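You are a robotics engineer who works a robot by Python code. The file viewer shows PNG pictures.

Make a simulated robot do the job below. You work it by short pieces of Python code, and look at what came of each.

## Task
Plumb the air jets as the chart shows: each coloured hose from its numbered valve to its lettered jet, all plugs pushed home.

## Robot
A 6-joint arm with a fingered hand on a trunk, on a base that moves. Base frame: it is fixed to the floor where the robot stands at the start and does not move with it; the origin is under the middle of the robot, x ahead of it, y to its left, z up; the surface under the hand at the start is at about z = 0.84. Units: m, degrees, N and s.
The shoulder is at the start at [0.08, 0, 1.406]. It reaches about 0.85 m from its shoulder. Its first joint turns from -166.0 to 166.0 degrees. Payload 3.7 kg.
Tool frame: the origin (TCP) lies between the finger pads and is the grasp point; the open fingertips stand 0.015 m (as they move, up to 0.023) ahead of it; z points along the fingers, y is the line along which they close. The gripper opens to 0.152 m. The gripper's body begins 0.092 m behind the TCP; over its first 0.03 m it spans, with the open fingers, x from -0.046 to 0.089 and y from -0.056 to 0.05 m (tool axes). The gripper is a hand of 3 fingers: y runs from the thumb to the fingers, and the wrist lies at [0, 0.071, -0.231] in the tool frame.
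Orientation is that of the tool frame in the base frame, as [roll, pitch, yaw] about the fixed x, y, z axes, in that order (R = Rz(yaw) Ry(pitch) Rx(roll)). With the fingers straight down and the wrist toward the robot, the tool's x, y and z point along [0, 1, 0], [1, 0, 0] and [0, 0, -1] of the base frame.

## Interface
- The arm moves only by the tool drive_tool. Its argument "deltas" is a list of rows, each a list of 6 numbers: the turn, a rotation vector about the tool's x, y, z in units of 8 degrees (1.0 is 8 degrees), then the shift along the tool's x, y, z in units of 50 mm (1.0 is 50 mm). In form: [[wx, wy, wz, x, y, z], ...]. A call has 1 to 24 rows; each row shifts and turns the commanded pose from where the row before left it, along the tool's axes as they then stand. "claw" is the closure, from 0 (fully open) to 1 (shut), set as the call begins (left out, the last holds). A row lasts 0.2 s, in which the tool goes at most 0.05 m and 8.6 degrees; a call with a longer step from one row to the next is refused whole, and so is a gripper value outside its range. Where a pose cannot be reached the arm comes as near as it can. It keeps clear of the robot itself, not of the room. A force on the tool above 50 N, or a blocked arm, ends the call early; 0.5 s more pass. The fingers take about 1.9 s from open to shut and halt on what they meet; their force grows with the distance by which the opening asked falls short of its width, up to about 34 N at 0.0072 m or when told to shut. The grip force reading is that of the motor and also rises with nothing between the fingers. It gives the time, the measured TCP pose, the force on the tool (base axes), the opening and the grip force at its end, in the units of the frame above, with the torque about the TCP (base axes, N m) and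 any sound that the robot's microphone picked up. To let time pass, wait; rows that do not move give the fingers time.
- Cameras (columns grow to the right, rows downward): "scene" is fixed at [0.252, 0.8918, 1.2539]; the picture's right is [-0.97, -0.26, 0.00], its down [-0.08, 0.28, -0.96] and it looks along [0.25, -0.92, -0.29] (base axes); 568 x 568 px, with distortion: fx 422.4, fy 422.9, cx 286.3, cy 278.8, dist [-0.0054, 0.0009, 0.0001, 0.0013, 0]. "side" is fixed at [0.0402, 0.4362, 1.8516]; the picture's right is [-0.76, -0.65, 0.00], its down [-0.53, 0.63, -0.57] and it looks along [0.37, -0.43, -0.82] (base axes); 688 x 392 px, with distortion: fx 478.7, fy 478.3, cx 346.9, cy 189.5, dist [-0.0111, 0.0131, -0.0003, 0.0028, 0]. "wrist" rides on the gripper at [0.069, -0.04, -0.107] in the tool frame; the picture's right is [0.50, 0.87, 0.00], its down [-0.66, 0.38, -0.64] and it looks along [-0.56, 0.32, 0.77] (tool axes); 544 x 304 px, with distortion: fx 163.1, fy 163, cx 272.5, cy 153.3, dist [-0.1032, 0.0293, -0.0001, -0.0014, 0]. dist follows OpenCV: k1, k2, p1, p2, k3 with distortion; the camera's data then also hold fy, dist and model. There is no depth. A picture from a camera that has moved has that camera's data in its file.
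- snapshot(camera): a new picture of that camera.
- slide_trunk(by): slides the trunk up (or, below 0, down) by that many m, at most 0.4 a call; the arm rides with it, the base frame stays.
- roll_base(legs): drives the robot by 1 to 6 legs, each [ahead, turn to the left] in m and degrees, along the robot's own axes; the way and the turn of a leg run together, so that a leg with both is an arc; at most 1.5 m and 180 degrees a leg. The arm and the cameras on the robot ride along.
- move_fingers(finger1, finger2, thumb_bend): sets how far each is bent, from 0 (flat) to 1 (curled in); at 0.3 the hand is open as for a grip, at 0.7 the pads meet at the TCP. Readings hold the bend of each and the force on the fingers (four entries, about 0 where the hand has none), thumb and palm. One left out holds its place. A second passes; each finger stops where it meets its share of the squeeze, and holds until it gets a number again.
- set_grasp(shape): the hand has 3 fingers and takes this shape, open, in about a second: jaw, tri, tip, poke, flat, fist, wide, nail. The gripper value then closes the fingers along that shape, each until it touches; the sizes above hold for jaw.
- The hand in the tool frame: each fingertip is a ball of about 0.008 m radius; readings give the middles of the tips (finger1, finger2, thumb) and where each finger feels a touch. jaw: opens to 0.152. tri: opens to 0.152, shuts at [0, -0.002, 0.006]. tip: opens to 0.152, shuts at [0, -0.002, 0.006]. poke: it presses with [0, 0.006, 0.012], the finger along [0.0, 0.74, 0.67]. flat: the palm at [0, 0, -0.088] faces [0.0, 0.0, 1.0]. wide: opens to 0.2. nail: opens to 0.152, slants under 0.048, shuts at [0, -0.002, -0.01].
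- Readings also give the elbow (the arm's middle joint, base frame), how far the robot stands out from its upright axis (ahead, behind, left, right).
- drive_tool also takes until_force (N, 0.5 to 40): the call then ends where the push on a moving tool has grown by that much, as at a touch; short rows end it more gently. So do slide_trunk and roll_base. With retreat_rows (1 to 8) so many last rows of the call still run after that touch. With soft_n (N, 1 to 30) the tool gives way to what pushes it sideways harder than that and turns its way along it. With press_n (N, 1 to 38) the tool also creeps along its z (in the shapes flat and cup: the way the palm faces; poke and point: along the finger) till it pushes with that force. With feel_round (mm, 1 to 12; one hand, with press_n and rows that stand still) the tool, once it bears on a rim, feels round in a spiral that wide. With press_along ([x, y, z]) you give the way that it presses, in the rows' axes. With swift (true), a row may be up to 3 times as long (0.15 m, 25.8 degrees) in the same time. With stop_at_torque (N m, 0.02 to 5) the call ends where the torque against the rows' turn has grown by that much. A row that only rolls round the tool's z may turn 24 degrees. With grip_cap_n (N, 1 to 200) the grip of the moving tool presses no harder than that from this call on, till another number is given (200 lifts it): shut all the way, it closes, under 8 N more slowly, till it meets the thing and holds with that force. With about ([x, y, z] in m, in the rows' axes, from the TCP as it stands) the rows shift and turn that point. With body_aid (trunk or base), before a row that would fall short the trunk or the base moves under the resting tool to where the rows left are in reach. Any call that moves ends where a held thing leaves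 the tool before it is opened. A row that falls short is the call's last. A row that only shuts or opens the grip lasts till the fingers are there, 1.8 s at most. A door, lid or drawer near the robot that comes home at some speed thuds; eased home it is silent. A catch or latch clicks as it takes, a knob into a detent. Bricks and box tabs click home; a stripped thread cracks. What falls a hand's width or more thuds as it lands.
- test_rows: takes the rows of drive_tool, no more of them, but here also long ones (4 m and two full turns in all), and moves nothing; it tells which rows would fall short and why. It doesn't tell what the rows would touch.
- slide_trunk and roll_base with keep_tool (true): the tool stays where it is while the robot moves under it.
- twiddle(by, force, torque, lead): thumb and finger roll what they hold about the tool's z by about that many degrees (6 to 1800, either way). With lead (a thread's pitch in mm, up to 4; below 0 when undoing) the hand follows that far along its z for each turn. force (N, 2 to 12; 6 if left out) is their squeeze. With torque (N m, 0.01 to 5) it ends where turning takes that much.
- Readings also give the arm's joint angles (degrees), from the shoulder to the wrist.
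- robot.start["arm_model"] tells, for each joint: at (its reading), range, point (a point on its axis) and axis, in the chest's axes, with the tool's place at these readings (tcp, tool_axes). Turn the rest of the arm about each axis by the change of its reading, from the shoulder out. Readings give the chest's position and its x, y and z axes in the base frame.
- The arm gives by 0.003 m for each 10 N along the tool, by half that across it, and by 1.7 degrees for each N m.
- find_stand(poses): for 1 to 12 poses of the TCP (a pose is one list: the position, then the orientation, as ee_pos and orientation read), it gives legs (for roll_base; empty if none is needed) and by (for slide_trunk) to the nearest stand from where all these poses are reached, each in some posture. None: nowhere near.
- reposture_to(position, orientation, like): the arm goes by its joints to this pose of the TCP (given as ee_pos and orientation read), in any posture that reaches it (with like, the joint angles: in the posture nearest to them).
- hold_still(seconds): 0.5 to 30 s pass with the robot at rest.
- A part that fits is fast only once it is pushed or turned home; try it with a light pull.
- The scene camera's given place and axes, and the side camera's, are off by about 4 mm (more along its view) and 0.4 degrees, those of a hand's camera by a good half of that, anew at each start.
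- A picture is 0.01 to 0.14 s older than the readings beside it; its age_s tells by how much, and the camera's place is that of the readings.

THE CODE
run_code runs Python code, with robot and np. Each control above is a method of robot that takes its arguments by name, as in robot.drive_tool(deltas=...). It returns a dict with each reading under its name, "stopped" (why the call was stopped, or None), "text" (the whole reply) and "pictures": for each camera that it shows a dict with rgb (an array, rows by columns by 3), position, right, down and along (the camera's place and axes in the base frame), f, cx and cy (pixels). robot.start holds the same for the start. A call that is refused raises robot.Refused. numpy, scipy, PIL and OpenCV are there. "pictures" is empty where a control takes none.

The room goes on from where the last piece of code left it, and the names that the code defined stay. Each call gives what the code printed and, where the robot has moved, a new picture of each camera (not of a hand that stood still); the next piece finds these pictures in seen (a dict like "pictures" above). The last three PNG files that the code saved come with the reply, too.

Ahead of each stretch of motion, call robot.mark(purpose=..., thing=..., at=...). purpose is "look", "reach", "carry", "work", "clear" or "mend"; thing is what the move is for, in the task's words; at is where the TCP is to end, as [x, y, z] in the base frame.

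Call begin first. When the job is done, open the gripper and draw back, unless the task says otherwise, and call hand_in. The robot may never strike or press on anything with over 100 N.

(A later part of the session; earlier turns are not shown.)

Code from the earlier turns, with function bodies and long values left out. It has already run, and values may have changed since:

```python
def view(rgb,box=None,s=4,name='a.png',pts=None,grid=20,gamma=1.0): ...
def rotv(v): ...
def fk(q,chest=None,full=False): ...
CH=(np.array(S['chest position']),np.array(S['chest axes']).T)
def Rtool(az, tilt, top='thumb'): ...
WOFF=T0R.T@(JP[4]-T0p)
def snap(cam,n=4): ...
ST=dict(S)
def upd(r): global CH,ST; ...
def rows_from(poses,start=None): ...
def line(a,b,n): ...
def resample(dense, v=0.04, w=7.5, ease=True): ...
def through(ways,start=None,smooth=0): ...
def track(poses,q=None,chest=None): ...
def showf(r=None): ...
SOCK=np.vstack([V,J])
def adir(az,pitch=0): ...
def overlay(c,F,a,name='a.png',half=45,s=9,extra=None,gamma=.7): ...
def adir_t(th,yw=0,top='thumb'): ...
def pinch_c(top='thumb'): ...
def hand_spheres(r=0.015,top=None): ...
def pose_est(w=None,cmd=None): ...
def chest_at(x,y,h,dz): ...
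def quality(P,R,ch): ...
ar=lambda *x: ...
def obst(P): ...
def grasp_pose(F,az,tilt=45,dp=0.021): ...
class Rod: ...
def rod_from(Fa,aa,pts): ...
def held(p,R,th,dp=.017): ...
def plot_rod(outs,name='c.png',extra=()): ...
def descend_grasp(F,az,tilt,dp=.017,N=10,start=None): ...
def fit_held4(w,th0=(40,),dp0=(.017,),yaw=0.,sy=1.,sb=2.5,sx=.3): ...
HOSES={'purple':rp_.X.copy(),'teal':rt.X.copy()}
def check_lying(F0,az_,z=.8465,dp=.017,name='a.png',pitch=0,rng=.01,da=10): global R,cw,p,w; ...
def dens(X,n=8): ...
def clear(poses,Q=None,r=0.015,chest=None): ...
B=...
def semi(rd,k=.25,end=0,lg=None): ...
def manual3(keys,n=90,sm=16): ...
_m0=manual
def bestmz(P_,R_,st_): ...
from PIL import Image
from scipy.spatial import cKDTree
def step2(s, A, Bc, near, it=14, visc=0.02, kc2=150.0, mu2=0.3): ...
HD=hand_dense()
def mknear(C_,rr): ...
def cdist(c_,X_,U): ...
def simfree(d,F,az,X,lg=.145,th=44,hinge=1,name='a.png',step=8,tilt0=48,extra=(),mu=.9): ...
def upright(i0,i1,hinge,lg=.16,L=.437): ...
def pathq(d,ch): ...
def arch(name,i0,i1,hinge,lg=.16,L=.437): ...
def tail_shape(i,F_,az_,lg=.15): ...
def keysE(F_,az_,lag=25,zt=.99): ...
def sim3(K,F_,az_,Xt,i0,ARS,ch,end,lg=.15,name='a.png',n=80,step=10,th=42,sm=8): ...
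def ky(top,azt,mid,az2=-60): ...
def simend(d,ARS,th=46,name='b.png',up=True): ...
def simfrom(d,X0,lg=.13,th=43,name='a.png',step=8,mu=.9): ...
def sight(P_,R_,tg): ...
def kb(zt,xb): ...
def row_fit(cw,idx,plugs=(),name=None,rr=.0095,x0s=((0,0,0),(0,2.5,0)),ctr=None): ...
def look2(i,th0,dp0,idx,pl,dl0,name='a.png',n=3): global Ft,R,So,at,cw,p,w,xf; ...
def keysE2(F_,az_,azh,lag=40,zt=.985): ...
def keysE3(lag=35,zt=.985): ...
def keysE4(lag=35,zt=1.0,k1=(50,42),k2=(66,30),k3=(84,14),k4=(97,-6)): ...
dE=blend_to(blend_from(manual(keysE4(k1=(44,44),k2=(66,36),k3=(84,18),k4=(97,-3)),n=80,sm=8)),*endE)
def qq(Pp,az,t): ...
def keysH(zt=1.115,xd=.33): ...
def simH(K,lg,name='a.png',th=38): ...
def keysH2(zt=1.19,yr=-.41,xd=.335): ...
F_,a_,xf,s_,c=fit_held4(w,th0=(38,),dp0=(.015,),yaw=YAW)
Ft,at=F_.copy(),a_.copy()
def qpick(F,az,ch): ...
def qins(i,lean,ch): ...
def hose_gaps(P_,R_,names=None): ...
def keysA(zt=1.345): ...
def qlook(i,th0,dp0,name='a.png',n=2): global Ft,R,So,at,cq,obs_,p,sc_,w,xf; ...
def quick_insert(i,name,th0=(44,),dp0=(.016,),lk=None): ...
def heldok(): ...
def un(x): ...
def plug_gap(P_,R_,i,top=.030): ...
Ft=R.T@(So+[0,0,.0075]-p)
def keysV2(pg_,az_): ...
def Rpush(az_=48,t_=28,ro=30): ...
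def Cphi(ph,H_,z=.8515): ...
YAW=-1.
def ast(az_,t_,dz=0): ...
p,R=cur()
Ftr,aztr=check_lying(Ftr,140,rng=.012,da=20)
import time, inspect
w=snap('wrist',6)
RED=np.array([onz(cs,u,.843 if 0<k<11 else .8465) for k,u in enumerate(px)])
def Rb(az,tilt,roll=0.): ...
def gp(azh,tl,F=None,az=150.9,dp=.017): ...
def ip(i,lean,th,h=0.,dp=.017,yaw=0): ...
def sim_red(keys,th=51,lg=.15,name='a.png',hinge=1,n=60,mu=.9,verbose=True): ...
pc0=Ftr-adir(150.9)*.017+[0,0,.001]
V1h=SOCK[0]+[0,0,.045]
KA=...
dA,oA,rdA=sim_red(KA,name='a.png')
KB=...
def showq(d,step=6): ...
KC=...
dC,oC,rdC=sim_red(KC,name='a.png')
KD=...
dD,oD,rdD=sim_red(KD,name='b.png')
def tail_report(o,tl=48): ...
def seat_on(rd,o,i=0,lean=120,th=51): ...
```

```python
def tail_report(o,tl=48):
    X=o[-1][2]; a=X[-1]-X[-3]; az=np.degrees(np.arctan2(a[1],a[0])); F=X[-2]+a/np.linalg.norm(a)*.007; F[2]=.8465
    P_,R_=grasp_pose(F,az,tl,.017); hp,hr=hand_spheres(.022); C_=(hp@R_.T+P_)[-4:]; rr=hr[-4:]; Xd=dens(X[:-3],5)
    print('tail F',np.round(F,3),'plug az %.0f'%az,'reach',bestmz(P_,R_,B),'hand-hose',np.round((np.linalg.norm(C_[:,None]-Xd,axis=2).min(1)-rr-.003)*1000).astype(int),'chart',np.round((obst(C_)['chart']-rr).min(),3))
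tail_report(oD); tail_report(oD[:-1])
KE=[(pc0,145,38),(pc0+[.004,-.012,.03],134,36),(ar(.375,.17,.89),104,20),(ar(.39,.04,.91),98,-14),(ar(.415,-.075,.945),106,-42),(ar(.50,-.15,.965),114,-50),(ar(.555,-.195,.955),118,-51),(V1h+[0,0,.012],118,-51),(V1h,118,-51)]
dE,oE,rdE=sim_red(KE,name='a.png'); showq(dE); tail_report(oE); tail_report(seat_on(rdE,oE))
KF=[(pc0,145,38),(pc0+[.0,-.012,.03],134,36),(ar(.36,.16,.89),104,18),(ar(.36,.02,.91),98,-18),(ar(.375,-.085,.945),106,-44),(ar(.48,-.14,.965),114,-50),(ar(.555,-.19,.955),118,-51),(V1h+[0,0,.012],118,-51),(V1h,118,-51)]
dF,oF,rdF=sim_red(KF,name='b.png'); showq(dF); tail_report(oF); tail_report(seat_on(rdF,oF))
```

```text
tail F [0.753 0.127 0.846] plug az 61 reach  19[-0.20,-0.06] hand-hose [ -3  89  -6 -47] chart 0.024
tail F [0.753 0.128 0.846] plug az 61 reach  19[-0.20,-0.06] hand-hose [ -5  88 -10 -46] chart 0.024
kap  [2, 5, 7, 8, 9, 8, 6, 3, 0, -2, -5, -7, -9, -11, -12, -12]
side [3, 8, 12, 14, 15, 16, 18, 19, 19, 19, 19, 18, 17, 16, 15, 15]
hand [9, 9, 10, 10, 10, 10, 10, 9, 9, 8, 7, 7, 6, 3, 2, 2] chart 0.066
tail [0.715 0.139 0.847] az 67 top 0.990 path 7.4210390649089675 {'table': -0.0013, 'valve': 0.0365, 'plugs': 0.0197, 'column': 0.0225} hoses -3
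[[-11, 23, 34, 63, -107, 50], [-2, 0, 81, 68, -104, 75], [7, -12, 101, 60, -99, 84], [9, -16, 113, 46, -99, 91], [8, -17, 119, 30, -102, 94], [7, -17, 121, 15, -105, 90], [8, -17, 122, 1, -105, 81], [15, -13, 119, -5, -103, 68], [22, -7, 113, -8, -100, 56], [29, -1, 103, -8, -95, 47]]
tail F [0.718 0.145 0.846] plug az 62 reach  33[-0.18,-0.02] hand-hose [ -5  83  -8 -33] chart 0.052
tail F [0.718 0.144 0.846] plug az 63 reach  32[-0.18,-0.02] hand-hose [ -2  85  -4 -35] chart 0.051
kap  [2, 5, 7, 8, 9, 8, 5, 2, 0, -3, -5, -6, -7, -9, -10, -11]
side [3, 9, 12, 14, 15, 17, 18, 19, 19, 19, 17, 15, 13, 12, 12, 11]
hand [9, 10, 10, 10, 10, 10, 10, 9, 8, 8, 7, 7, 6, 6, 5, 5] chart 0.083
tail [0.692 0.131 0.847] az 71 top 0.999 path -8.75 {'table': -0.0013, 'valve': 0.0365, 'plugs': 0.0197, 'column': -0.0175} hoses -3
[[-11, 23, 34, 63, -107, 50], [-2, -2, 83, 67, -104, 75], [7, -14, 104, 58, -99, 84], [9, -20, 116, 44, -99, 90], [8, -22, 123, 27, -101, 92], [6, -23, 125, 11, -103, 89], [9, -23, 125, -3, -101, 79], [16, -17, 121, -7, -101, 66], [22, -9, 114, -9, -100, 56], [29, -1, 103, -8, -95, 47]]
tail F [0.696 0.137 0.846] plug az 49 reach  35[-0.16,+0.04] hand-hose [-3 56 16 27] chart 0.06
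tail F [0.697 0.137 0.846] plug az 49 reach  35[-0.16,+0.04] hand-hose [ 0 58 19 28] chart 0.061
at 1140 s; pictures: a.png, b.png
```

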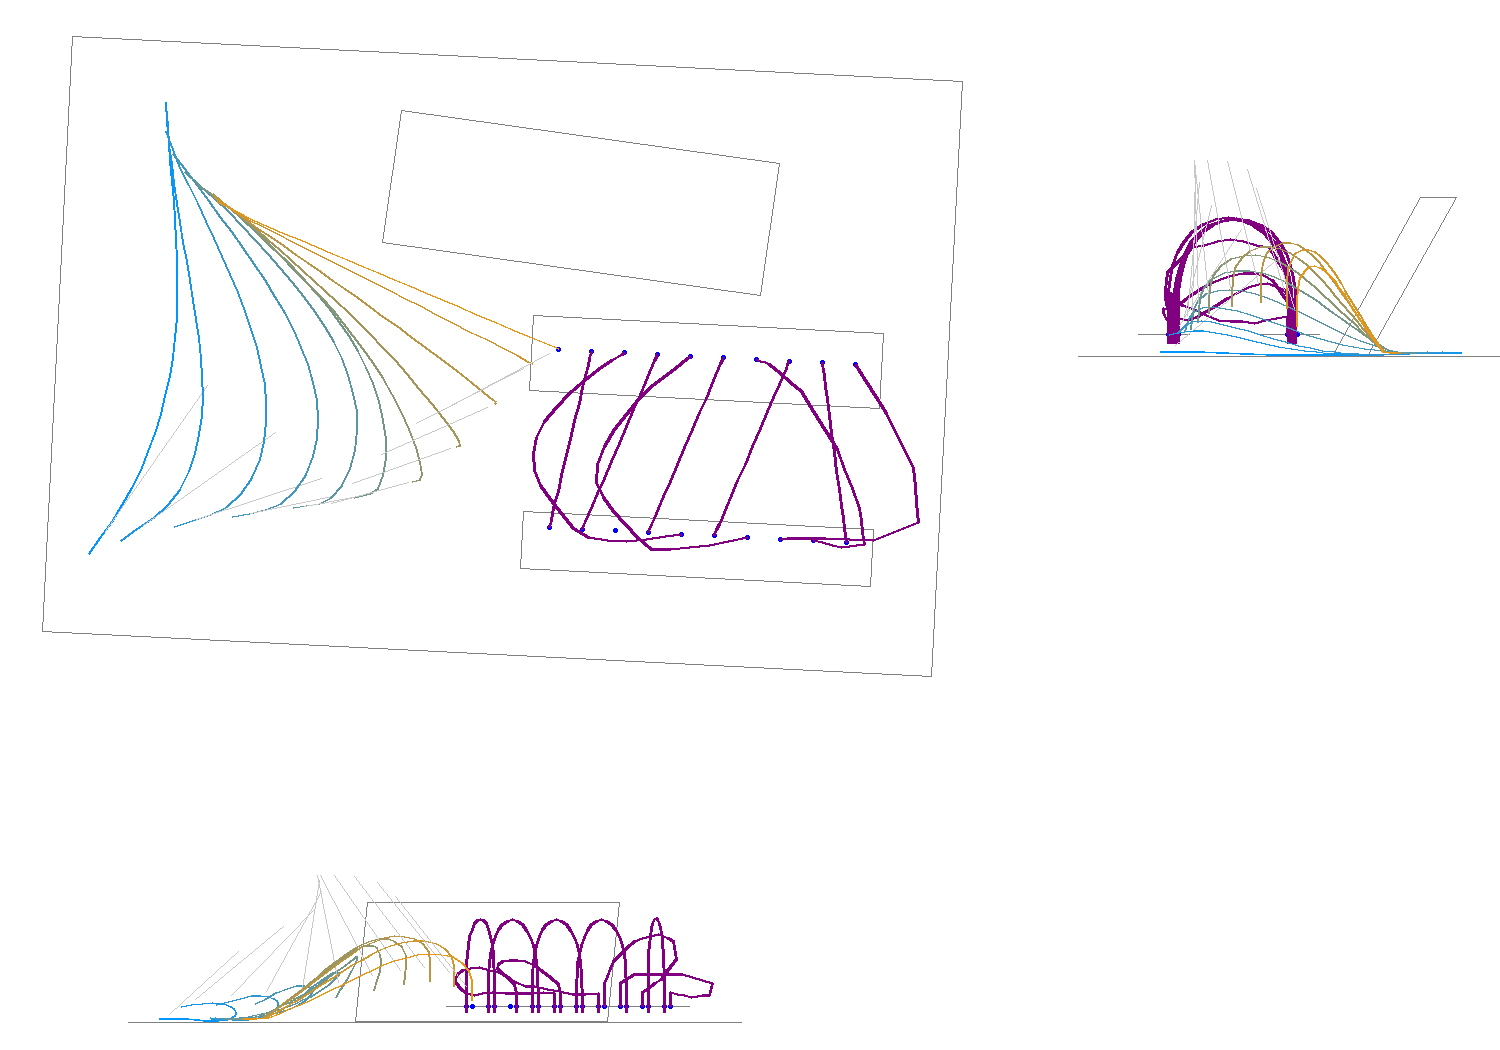

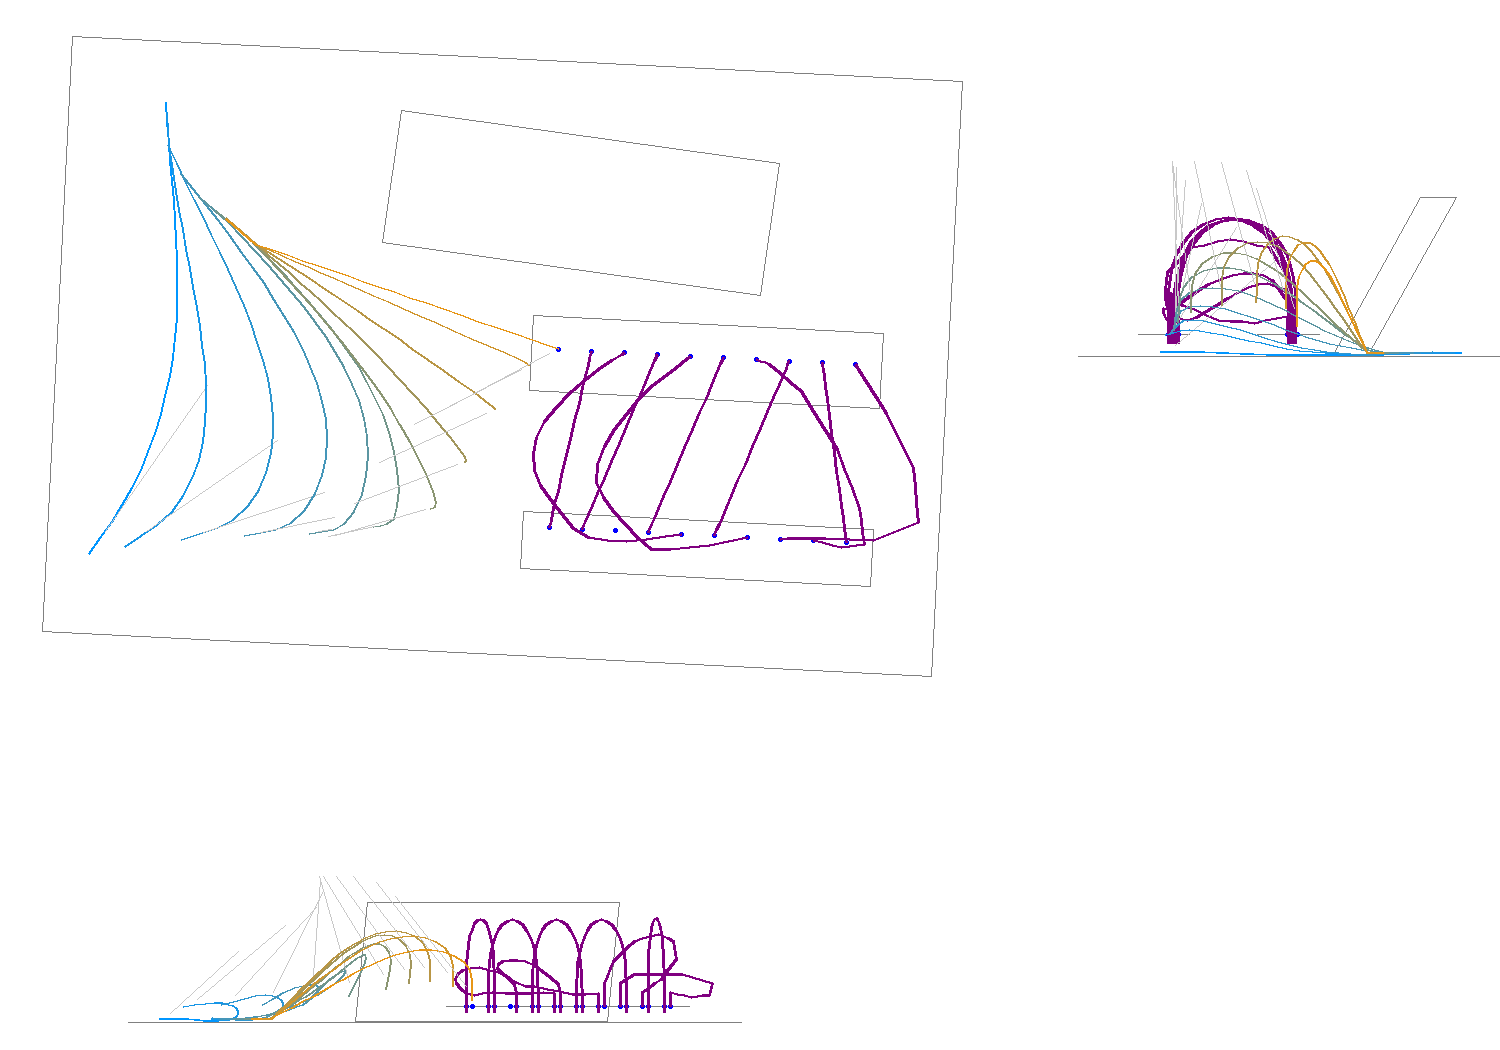

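```python
KG=[(pc0,145,38),(pc0+[.0,-.012,.03],134,36),(ar(.365,.16,.885),104,20),(ar(.37,.02,.89),98,-10),(ar(.385,-.10,.905),104,-32),(ar(.48,-.135,.95),112,-46),(ar(.557,-.185,.955),119,-51),(V1h+[0,0,.012],120,-51),(V1h,120,-51)]
dG,oG,rdG=sim_red(KG,name='a.png'); showq(dG); tail_report(oG); tail_report(seat_on(rdG,oG))
for k,x in enumerate(dG):
    g=hose_gaps(*x)
    if g: print(k,np.round(x[0],3),g)
for mu in (.5,1.3):
    for lg in (.13,.18):
        d_,o_,r_=sim_red(KG,name=None,mu=mu,lg=lg,verbose=False); tail_report(seat_on(r_,o_))
```

```text
kap  [2, 5, 7, 8, 8, 7, 5, 3, 1, -1, -3, -4, -6, -8, -9, -10]
side [3, 9, 12, 14, 15, 17, 18, 18, 19, 19, 17, 15, 13, 12, 12, 12]
hand [9, 10, 10, 10, 10, 10, 10, 9, 9, 8, 8, 7, 7, 6, 6, 5] chart 0.075
tail [0.7   0.132 0.847] az 69 top 0.998 path 4.25 {'table': -0.0013, 'valve': 0.0365, 'plugs': 0.0193, 'column': 0.0085} hoses -4
[[-11, 23, 34, 63, -107, 50], [-2, -1, 82, 67, -104, 74], [9, -13, 101, 60, -100, 82], [15, -18, 111, 47, -101, 84], [18, -20, 117, 33, -103, 83], [22, -20, 119, 20, -104, 76], [26, -19, 118, 8, -103, 66], [23, -14, 116, 0, -102, 62], [23, -7, 111, -6, -100, 56], [29, -1, 103, -8, -95, 46]]
tail F [0.704 0.138 0.846] plug az 61 reach  35[-0.18,+0.00] hand-hose [-13  73 -14 -18] chart 0.057
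tail F [0.704 0.138 0.846] plug az 61 reach  35[-0.18,+0.00] hand-hose [-11  75 -10 -21] chart 0.057
57 [ 0.553 -0.198  0.933] {'yellow': (7, [0.503, -0.224, 0.959], [-38, 22, -28])}
58 [ 0.555 -0.205  0.926] {'yellow': (1, [0.505, -0.225, 0.96], [-42, 24, -34])}
59 [ 0.556 -0.211  0.919] {'yellow': (-4, [0.509, -0.229, 0.96], [-42, 24, -34])}
tail F [0.705 0.149 0.846] plug az 61 reach  35[-0.18,+0.00] hand-hose [ 11  90  11 -19] chart 0.065
tail F [0.758 0.013 0.846] plug az -134 reach -99[] hand-hose [ 76 113 142 192] chart 0.108
tail F [0.709 0.159 0.846] plug az 55 reach  35[-0.16,+0.02] hand-hose [23 91 31 10] chart 0.077
tail F [0.695 0.1   0.846] plug az 138 reach -99[] hand-hose [ 47 117 107 155] chart 0.024
at 1140 s; pictures: a.png
```

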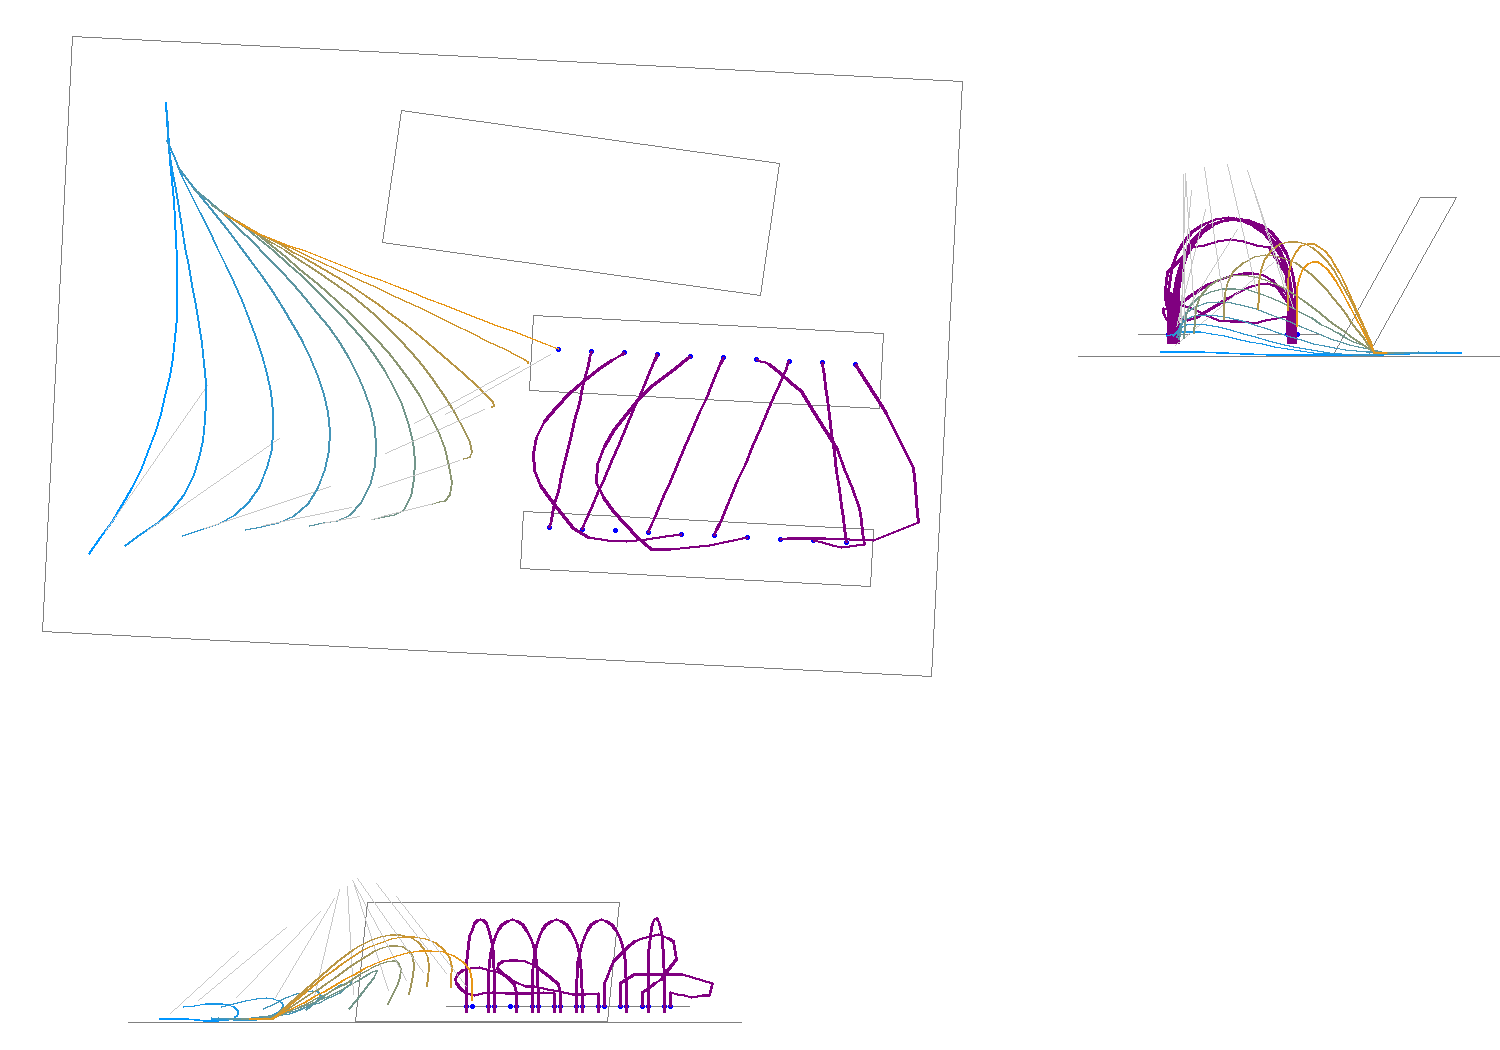

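```python
def keysH(pc,a0,t0,th,Vh):
    return [(pc,a0,t0),(pc+[.003,-.012,.03],a0-11,t0-2),(ar(.385,.16,.885),104,20),(ar(.395,.02,.895),98,-10),(ar(.395,-.10,.915),100,-28),(ar(.405,-.145,.935),104,-34),(ar(.49,-.155,.965),111,-th+5),(ar(.56,-.19,.96),116,-th),(Vh+[0,0,.014],117,-th),(Vh,117,-th)]
dH,oH,rdH=sim_red(keysH(pc0,145,38,51,V1h),name='a.png'); showq(dH); tail_report(oH); tail_report(seat_on(rdH,oH))
for k,x in enumerate(dH):
    g=hose_gaps(*x)
    if g: print(k,np.round(x[0],3),g)
for mu,lg in ((.9,.135),(.9,.145),(.9,.16),(.6,.145)):
    d_,o_,r_=sim_red(keysH(pc0,145,38,51,V1h),name=None,mu=mu,lg=lg,verbose=False); tail_report(seat_on(r_,o_))
print(len(resample(dH,.035,7.5)))
```

```text
kap  [2, 5, 7, 8, 8, 7, 5, 3, 1, -1, -3, -4, -5, -6, -7, -7]
side [3, 7, 12, 14, 16, 17, 18, 19, 19, 19, 19, 16, 13, 11, 10, 9]
hand [9, 9, 10, 10, 10, 10, 10, 9, 9, 8, 8, 7, 7, 7, 6, 6] chart 0.069
tail [0.7   0.099 0.847] az 67 top 1.014 path 6.494271958560674 {'table': -0.0013, 'valve': 0.0365, 'plugs': 0.0199, 'column': 0.03} hoses -2
[[-11, 23, 34, 63, -107, 50], [-1, 0, 81, 67, -104, 74], [10, -11, 99, 59, -100, 82], [15, -14, 109, 47, -102, 85], [18, -16, 115, 33, -104, 84], [24, -16, 118, 21, -107, 76], [31, -16, 119, 10, -108, 65], [32, -12, 119, 2, -108, 57], [27, -6, 113, -5, -104, 55], [29, 1, 102, -8, -97, 49]]
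tail F [0.703 0.105 0.846] plug az 64 reach  34[-0.18,-0.02] hand-hose [-41  63 -19   0] chart 0.027
tail F [0.703 0.106 0.846] plug az 64 reach  34[-0.18,-0.02] hand-hose [-38  65 -25 -13] chart 0.028
58 [ 0.556 -0.206  0.927] {'yellow': (2, [0.505, -0.225, 0.96], [-40, 23, -31])}
59 [ 0.557 -0.211  0.919] {'yellow': (-2, [0.507, -0.227, 0.96], [-42, 24, -34])}
tail F [0.704 0.125 0.846] plug az 57 reach  35[-0.18,+0.00] hand-hose [-14  67  -7  -5] chart 0.044
tail F [0.703 0.113 0.846] plug az 61 reach  35[-0.18,-0.02] hand-hose [-30  64 -22 -12] chart 0.033
tail F [0.704 0.09  0.846] plug az 73 reach  17[-0.22,-0.08] hand-hose [-37  71  -7   3] chart 0.011
tail F [0.706 0.102 0.846] plug az 70 reach  23[-0.20,-0.06] hand-hose [-38  72 -21 -10] chart 0.02
22
at 1140 s; pictures: a.png
```

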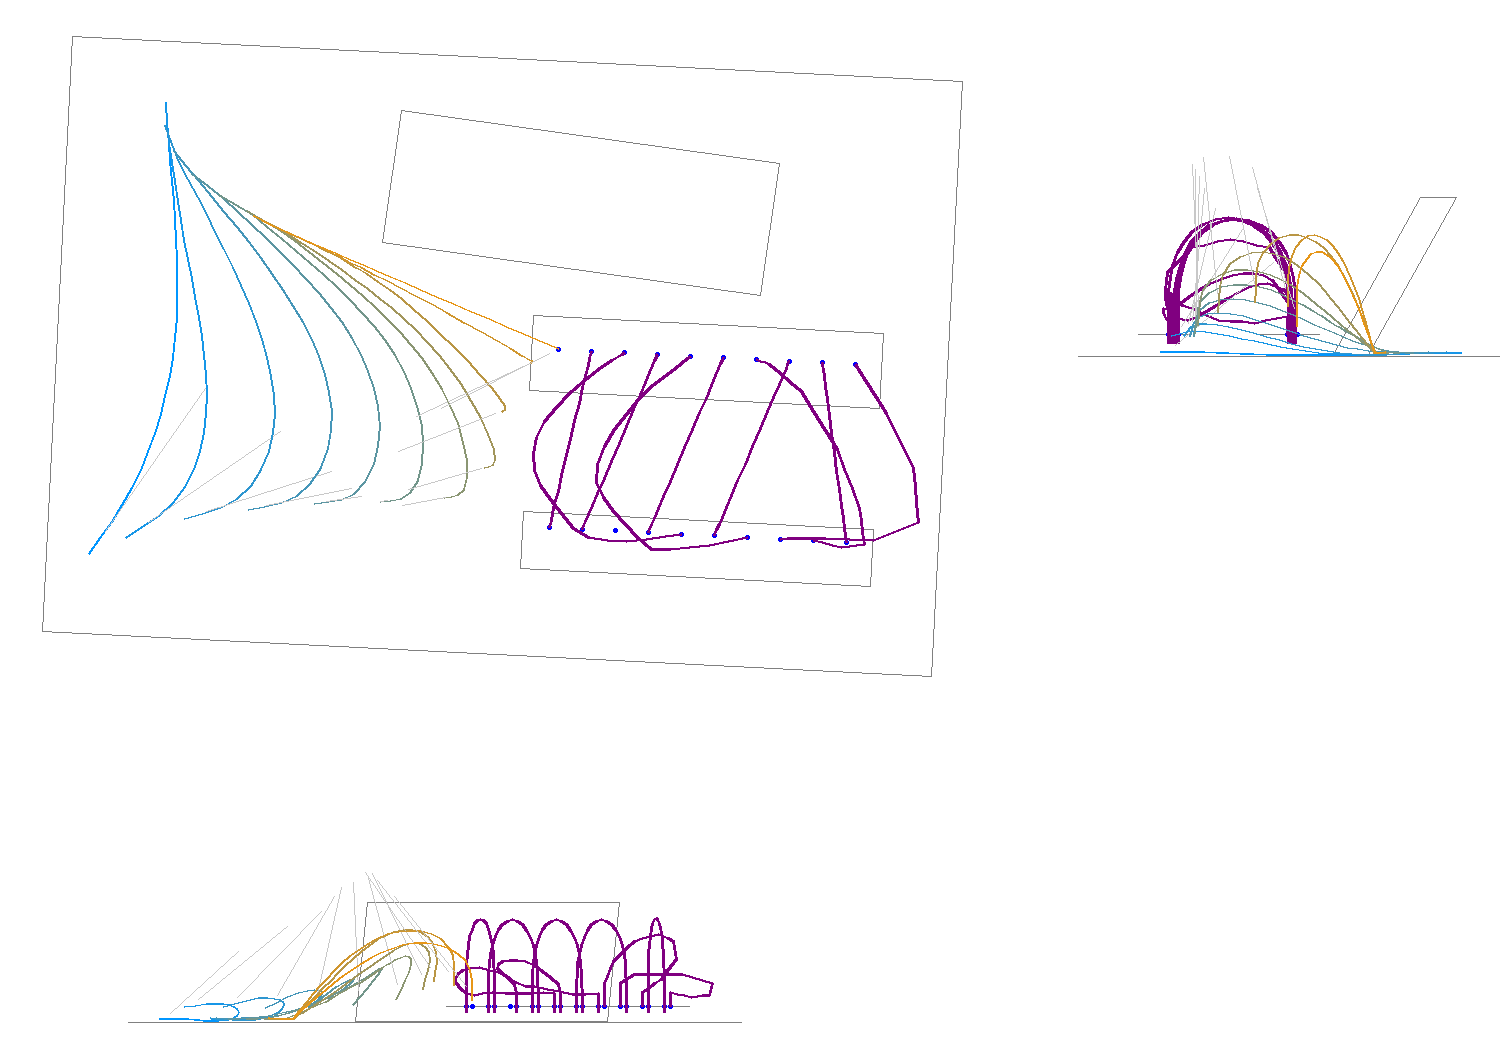

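```python
def Rb(az,tilt,roll=0.): return rotv(adir(az)*np.radians(roll))@Rtool(az,tilt)
print(np.round(Rb(100,-45,10)@WOFF-Rb(100,-45,0)@WOFF,3))
def keysI(pc,a0,t0,th,Vh,M=(.385,-.095,.94),am=100,tm=-50,rl=6):
    M=np.array(M)
    return [(pc,a0,t0,0),(pc+[.002,-.012,.03],a0-11,t0-2,0),(ar(.375,.16,.888),104,17,2),(ar((M[0]+.375)/2,.025,.905),am-3,-22,rl),(M,am,tm,rl),(ar(.485,-.14,.96),110,-th,rl/2),(ar(.558,-.19,.955),117,-th,0),(Vh+[0,0,.014],118,-th,0),(Vh,118,-th,0)]
_m0_old=_m0
def sim_red(keys,th=51,lg=.145,name='a.png',hinge=1,n=60,mu=.9,verbose=True):
    d=manual3(keys,n,10)
    X=np.vstack([RED[1:-2],RED[-1]+[.004,0,0]])
    rd=Rod(rod_from(Ftr,adir(150.9),X),lg,.15,mu,.435); semi(rd,.0001,hinge)
    o=[]
    for pz0,pz in zip([d[0]]+d[:-1],d):
        for p_,R_ in line(pz0,pz,2):
            C_=HD[0]@R_.T+p_; keep=cKDTree(rd.X).query(C_)[0]-HD[1]<.03
            step2(rd,held(p_,R_,th),None,mknear(C_[keep],HD[1][keep]) if keep.any() else (lambda P:(np.ones(len(P)),np.zeros((len(P),3)))),it=18)
        k=R_.T@rd.kap(); Xd=dens(rd.X[3:],4); hg=(np.linalg.norm(C_[:,None]-Xd,axis=2)-HD[1][:,None]-.003).min()
        o.append((p_,R_,rd.X.copy(),k[0],k@adir_t(th+90),hg,obst(Xd)['chart'].min()))
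    Xf=o[-1][2]; a=Xf[-3]-Xf[-5]
    if verbose:
        Q=track(d)
        print('kap ',[int(x[3]) for x in o[::5]+o[-1:]],'hand',min(int(x[5]*1000) for x in o),'q5 %.0f q2 %.0f'%(Q[:,4].min(),Q[:,1].min()),'col',clear(d,Q,.016).get('column',(9,))[0],'hose az %.0f'%np.degrees(np.arctan2(a[1],a[0])))
    if name: plot_rod(o[::6]+[o[-1]],name,extra=list(HOSES.values()))
    return d,o,rd
t0_=time.time()
for M,am,tm,rl in (((.385,-.095,.94),100,-50,6),((.385,-.095,.93),92,-50,6),((.375,-.09,.92),92,-50,8),((.39,-.11,.93),95,-52,6),((.37,-.085,.91),85,-46,8)):
    print(M,am,tm,rl); d_,o_,r_=sim_red(keysI(pc0,145,38,51,V1h,M,am,tm,rl),name=None); tail_report(seat_on(r_,o_))
print(time.time()-t0_)
```

```text
[ 0.036  0.006 -0.003]
(0.385, -0.095, 0.94) 100 -50 6
kap  [2, 6, 8, 8, 6, 2, -2, -6, -8, -8, -9, -12, -13] hand 0 q5 -108 q2 -17 col 0.0207 hose az 69
tail F [0.711 0.147 0.846] plug az 49 reach  35[-0.16,+0.02] hand-hose [10 71 25 24] chart 0.065
(0.385, -0.095, 0.93) 92 -50 6
kap  [2, 6, 8, 8, 5, 0, -5, -9, -9, -8, -9, -12, -13] hand 0 q5 -108 q2 -15 col 0.0316 hose az 69
tail F [0.712 0.148 0.846] plug az 52 reach  35[-0.16,+0.02] hand-hose [ 8 76 19 11] chart 0.066
(0.375, -0.09, 0.92) 92 -50 8
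kap  [2, 6, 8, 8, 5, 0, -5, -9, -8, -8, -9, -12, -13] hand 0 q5 -108 q2 -15 col 0.0333 hose az 69
tail F [0.711 0.15  0.846] plug az 56 reach  35[-0.18,+0.00] hand-hose [ 6 80 12 -3] chart 0.067
(0.39, -0.11, 0.93) 95 -52 6
kap  [2, 6, 8, 8, 5, 0, -4, -8, -9, -8, -9, -11, -13] hand 1 q5 -108 q2 -15 col 0.0334 hose az 69
tail F [0.711 0.147 0.846] plug az 48 reach  35[-0.16,+0.02] hand-hose [10 71 25 24] chart 0.065
(0.37, -0.085, 0.91) 85 -46 8
kap  [2, 6, 8, 8, 4, -2, -7, -10, -8, -8, -9, -12, -13] hand 0 q5 -108 q2 -16 col 0.0289 hose az 69
tail F [0.711 0.149 0.846] plug az 52 reach  35[-0.16,+0.02] hand-hose [ 8 76 18 10] chart 0.066
3.882678985595703
at 1140 s; pictures: none, as the robot has not moved
```

```python
def keysI(pc,a0,t0,th,Vh,M=(.382,-.115,.93),am=96,tm=-52,rl=6,lean=120):
    M=np.array(M)
    return [(pc,a0,t0,0),(pc+[.002,-.012,.03],a0-11,t0-2,0),(ar(.375,.16,.888),104,17,2),(ar((M[0]+.375)/2,.02,.905),am-2,-22,rl),(M,am,tm,rl),(ar(.485,-.145,.96),110,-th,rl/2),(ar(.558,-.19,.955),lean-2,-th,0),(Vh+[0,0,.014],lean,-th,0),(Vh,lean,-th,0)]
dI,oI,rdI=sim_red(keysI(pc0,145,38,51,V1h),name='a.png'); tail_report(seat_on(rdI,oI)); showq(dI); print(clear(dI,None,.016),len(resample(dI,.035,7.5)))
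for k,x in enumerate(dI):
    g=hose_gaps(*x)
    if g: print(k,np.round(x[0],3),g)
for mu,lg in ((.9,.13),(.9,.16),(.6,.145),(1.2,.145),(.9,.17)):
    d_,o_,r_=sim_red(keysI(pc0,145,38,51,V1h),name=None,mu=mu,lg=lg,verbose=False); tail_report(seat_on(r_,o_))
Fn,azn=check_lying(Ftr,150.9,name='b.png',rng=.004,da=6); showf()
for azh,tl in ((145,38),(145,40),(147,38),(147,39),(143,41)):
    P_,R_=gp(azh,tl); ps=resample(through([(P_+[0,0,.014],R_),(P_-[0,0,.003],R_)]),.012,5); print(azh,tl,quality(P_,R_,CH)[0],robot.test_rows(deltas=rows_from(ps))['text'][:200])
```

```text
kap  [2, 6, 8, 8, 6, 1, -3, -8, -9, -8, -9, -10, -11] hand 4 q5 -108 q2 -17 col 0.0232 hose az 70
tail F [0.706 0.141 0.846] plug az 44 reach  35[-0.16,+0.04] hand-hose [11 61 32 40] chart 0.064
[[-11, 23, 34, 63, -107, 50], [-2, -1, 82, 67, -104, 76], [6, -12, 102, 57, -99, 87], [7, -15, 113, 41, -100, 96], [4, -15, 116, 23, -104, 101], [4, -16, 116, 7, -106, 97], [7, -17, 114, -8, -103, 89], [13, -13, 113, -12, -102, 76], [20, -7, 110, -11, -101, 61], [28, 0, 102, -9, -95, 48]]
{'table': (-0.0013, 0, 0), 'valve': (0.0365, 59, 0), 'plugs': (0.0193, 59, 4), 'column': (0.0232, 36, 16)} 23
57 [ 0.554 -0.2    0.935] {'yellow': (7, [0.505, -0.225, 0.96], [-38, 22, -28])}
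58 [ 0.555 -0.206  0.927] {'yellow': (1, [0.507, -0.227, 0.96], [-40, 23, -31])}
59 [ 0.556 -0.211  0.919] {'yellow': (-4, [0.509, -0.229, 0.96], [-42, 24, -34])}
tail F [0.708 0.154 0.846] plug az 44 reach  35[-0.16,+0.04] hand-hose [29 79 49 48] chart 0.074
tail F [0.707 0.126 0.846] plug az 43 reach  35[-0.16,+0.04] hand-hose [ 0 48 26 42] chart 0.051
tail F [0.71  0.135 0.846] plug az 43 reach  35[-0.16,+0.04] hand-hose [ 8 58 29 39] chart 0.057
tail F [0.706 0.145 0.846] plug az 44 reach  35[-0.16,+0.04] hand-hose [13 64 34 40] chart 0.067
tail F [0.709 0.112 0.846] plug az 39 reach  35[-0.16,+0.04] hand-hose [-2 37 31 54] chart 0.044
plug [0.3464 0.2903 0.8465] az 150.7 score 0.62 | hand az 131.9; tips behind front 19.9, side 0.2, above axis 18.0 mm
bend [0.64, 0.63, 1.0] forces [0.0, 0.0, 0.1, 0.0, 0.0, 0.0] tips [[0.0175, 0.0092, 0.0061], [-0.0202, 0.0106, 0.0034], [0.0002, 0.0287, -0.0404]] {}
145 38 8.680784657292264 every row is in reach
fingertips at the last pose, as now bent (base frame): [[0.374, 0.294, 0.843], [0.354, 0.263, 0.844], [0.4, 0.256, 0.868]]
145 40 2.4258496811820756 every row is in reach
fingertips at the last pose, as now bent (base frame): [[0.374, 0.294, 0.843], [0.355, 0.263, 0.844], [0.401, 0.255, 0.866]]
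147 38 8.625043792298712 every row is in reach
fingertips at the last pose, as now bent (base frame): [[0.373, 0.295, 0.843], [0.355, 0.263, 0.844], [0.401, 0.257, 0.868]]
147 39 2.147558381224311 every row is in reach
fingertips at the last pose, as now bent (base frame): [[0.374, 0.295, 0.843], [0.355, 0.263, 0.844], [0.401, 0.257, 0.867]]
143 41 2.7822650067020867 every row is in reach
fingertips at the last pose, as now bent (base frame): [[0.374, 0.294, 0.843], [0.354, 0.263, 0.844], [0.4, 0.254, 0.866]]
at 1140 s; pictures: scene, wrist, side, a.png, b.png
```

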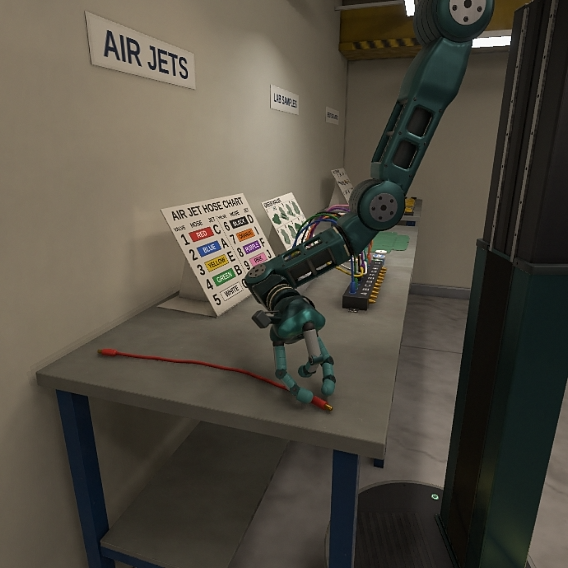

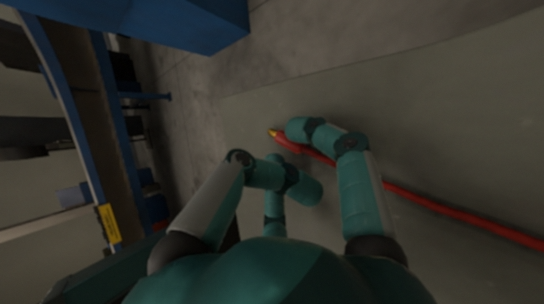

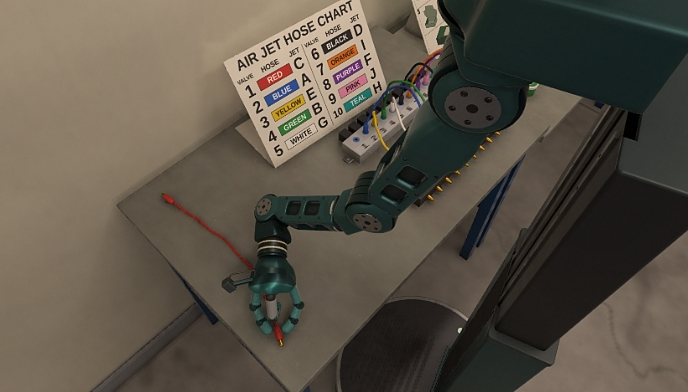

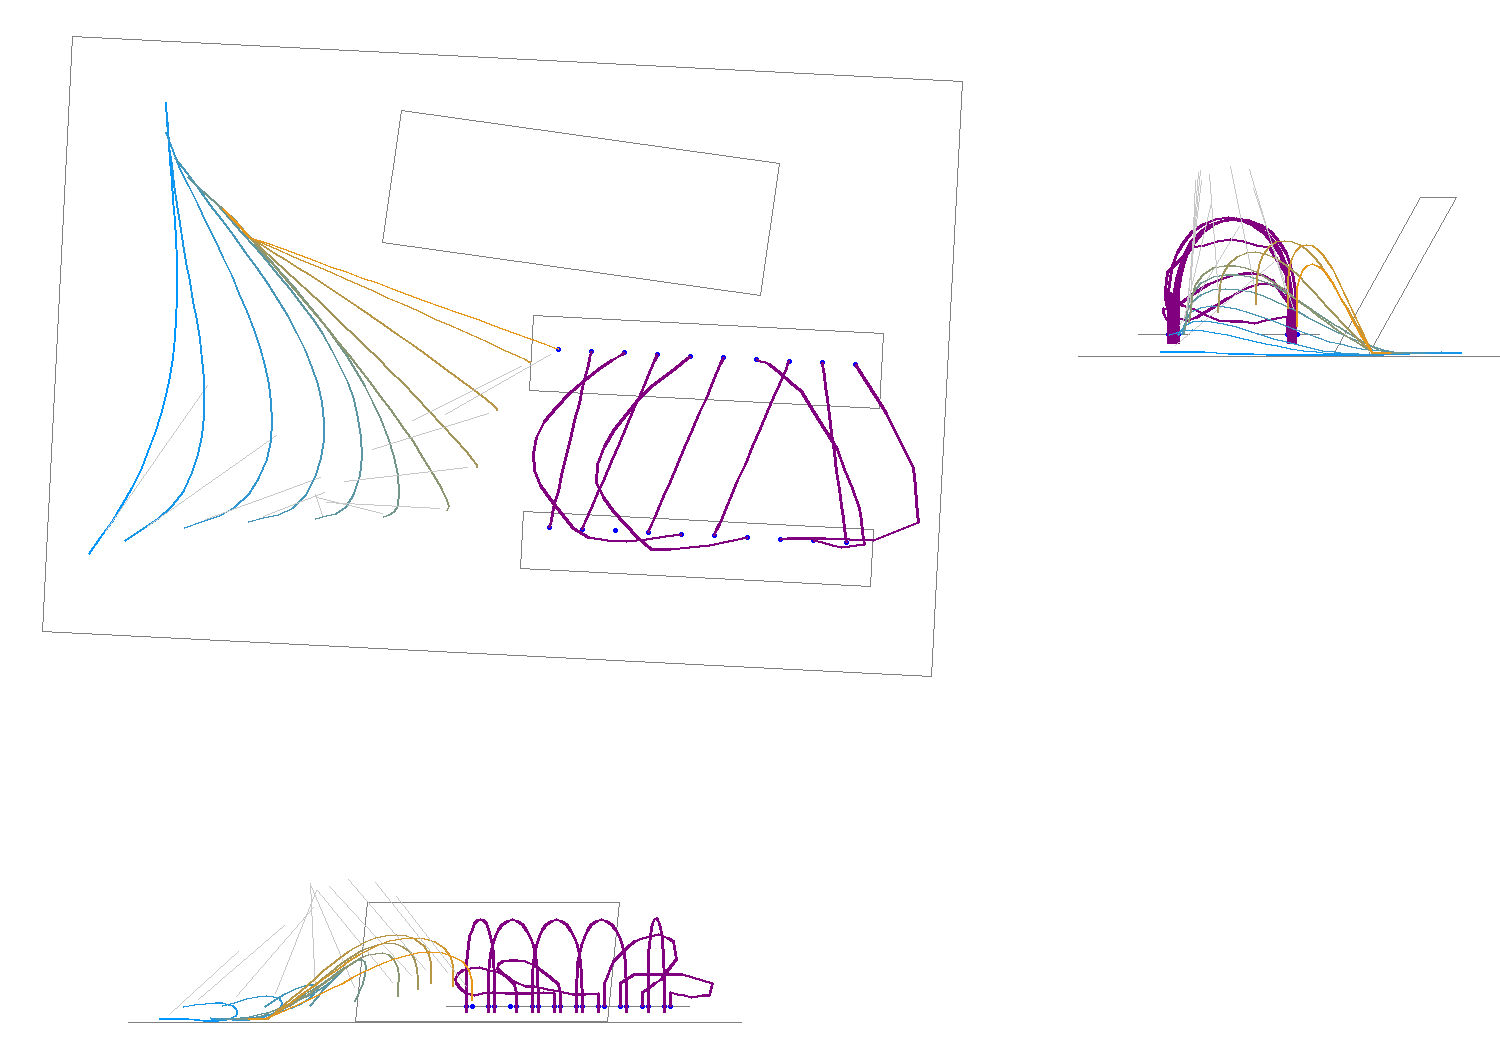

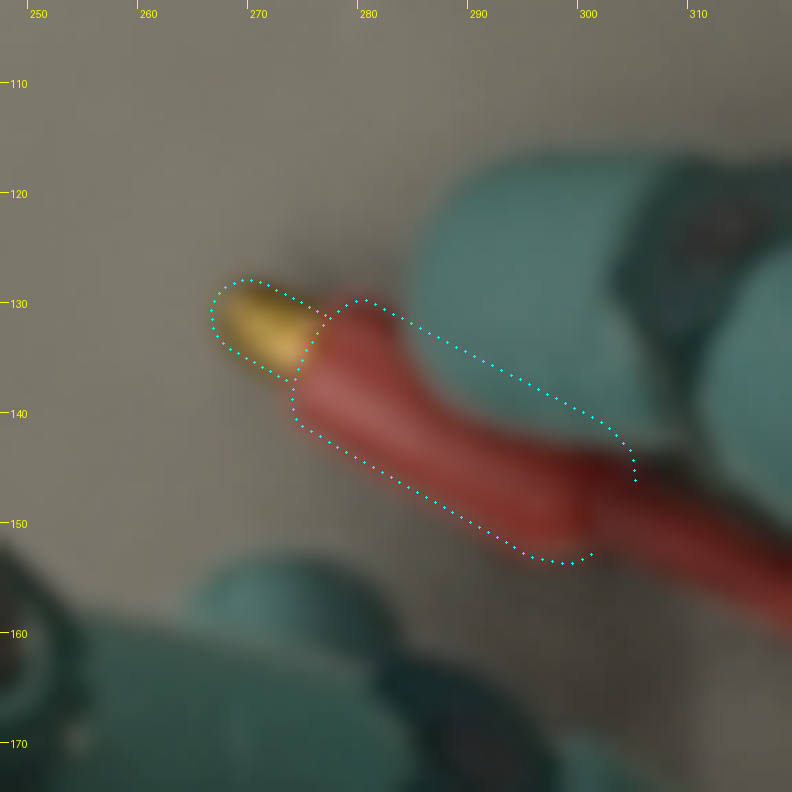

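```python
def grasp3(F,az,tilt,azh,dp=.017,N=9):
    global Ft,at,xf,p,R,w
    Fh_=F-adir(az)*dp+adir(azh)*dp
    r=descend_grasp(Fh_,azh,tilt,dp=dp,N=N,start=(p,R))
    if r is None: return None
    F2,az2=check_lying(F,az,name='b.png',rng=.002,da=3); pc=p+R@pinch_c(); dp_=(F2-pc)@adir(az2); sd_=(pc-F2)@np.cross([0,0,1],adir(az2))
    if not(.0125<dp_<.0205) or abs(sd_)>.0035: print('NOT PINCHED'); return None
    r=upd(robot.move_fingers(finger1=1,finger2=1)); showf()
    w=snap('wrist',6); Ft,at,xf,s_,c=fit_held4(w,th0=(88-tilt,),dp0=(dp_,),yaw=YAW); print(np.round(xf,1),round(s_,2)); overlay(c,Ft,at,'a.png',half=36,s=12,gamma=.55); p,R=pose_est(w); return r
robot.mark(purpose='reach',thing='plug of the red hose',at=[float(v) for v in gp(147,38)[0]])
r=grasp3(Fn,150.7,38,147,dp=.0165)
```

```text
rows 5 margin 6.1 step 5.1 q3min 32 {'table': (0.002, 4, 0)} qend [ -12.   24.   33.   62. -108.   49.]
t 1141.5 stop None pos [0.3599, 0.2856, 0.8599] rpy [-142.1, 0.2, 57.0] F [1.3, 0.3, 0.5] w 0.0382 ff 0.6 q [-12.1, 24.0, 0.0, 32.4, 62.0, -107.3, 48.9] chest [0.1178, -0.0084, 1.4709]
t 1142.8 stop None pos [0.3633, 0.2866, 0.8586] rpy [-141.8, -0.4, 57.2] F [-0.4, 1.4, 12.5] w 0.0375 ff 6.4 q [-12.0, 25.7, 0.0, 28.3, 61.4, -106.4, 46.2] chest [0.1169, -0.0076, 1.4713]
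bend [0.66, 0.65, 1.0] forces [12.1, 0.0, 0.1, 0.1, 0.1, 0.1] tips [[0.0146, 0.0081, 0.0064], [-0.0181, 0.0102, 0.0007], [-0.0001, 0.0293, -0.0401]] {'touch': [[0.0107, 0.0119, 0.0147], None, None]}
plug [0.3467 0.2908 0.8465] az 149.5 score 0.62 | hand az 147.4; tips behind front 20.7, side -1.5, above axis 4.2 mm
NOT PINCHED
at 1143 s; pictures: scene, wrist, side, b.png
```

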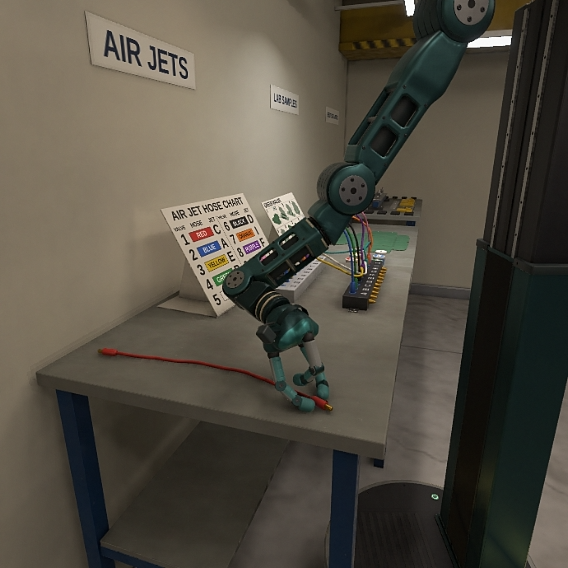

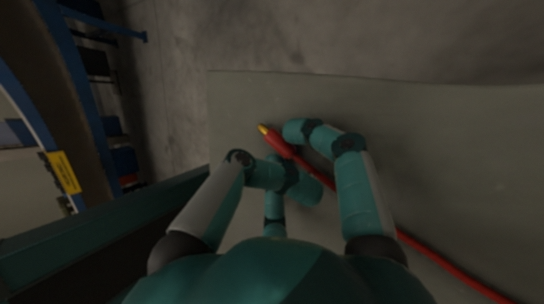

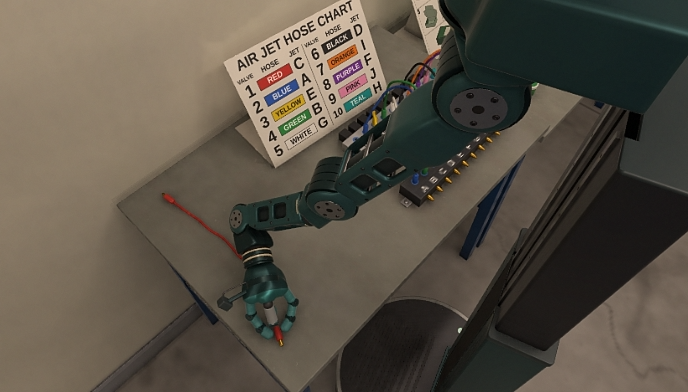

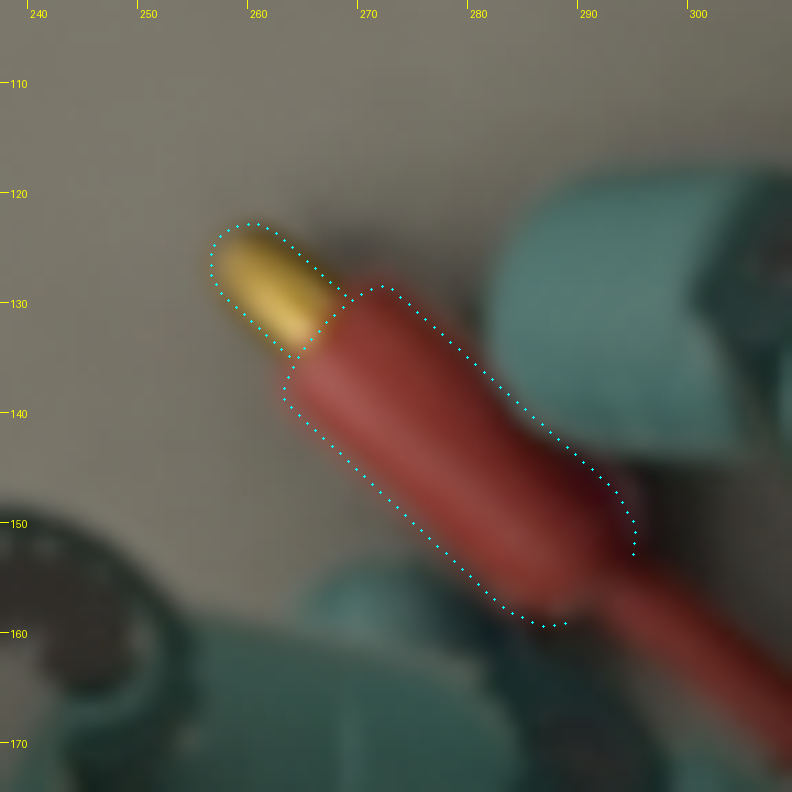

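```python
r=robot.snapshot(camera='wrist'); print({k:v for k,v in r.items() if k not in('pictures',)})
side=snap('side',6); scene=snap('scene',6)
i1=view(side['rgb'],(245,295,305,355),s=11,name=None,grid=10,gamma=.7); i2=view(scene['rgb'],(275,360,345,420),s=11,name=None,grid=10,gamma=.7)
W=Image.new('RGB',(i1.width+i2.width,i1.height)); W.paste(i1,(0,0)); W.paste(i2,(i1.width,0)); W.save('a.png'); print(ST['text'])
```

```text
{'stopped': None, 'text': 'taken', 'taken': ''}
time_s: 1142.8
ee_pos: [0.3633, 0.2866, 0.8586]
orientation: [-141.8, -0.4, 57.2]
force: [-0.4, 1.4, 12.5]
mean force: [0.24, 0.95, 7.76]
wrist_torque: [0.15, -0.06, 0.03]
grip_width: 0.0375
finger_force: 6.4
shape: fingers
bend: [0.66, 0.65, 1.0]
finger forces: [12.1, 0.0, 0.1, 0.1, 0.1, 0.1]
fingertips: [[0.0146, 0.0081, 0.0064], [-0.0181, 0.0102, 0.0007], [-0.0001, 0.0293, -0.0401]]
touch: [[0.0107, 0.0119, 0.0147], -, -]
joint angles: [-12.0, 25.7, 0.0, 28.3, 61.4, -106.4, 46.2]
elbow: [0.3549, 0.0908, 1.1781]
joints allow a turn about the tool's z of: [100.0, 0.0]
trunk travel left (down, up): [-0.831, 0.009]
robot x, y, heading: [0.1197, -0.0085, 14.6]
stands out: [0.504, 0.268, 0.304, 0.304]
chest position: [0.1169, -0.0076, 1.4713]
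chest axes: [[0.9687, 0.2483, 0.0008], [-0.2483, 0.9687, 0.0003], [-0.0007, -0.0005, 1.0]]
at 1143 s; pictures: a.png
```

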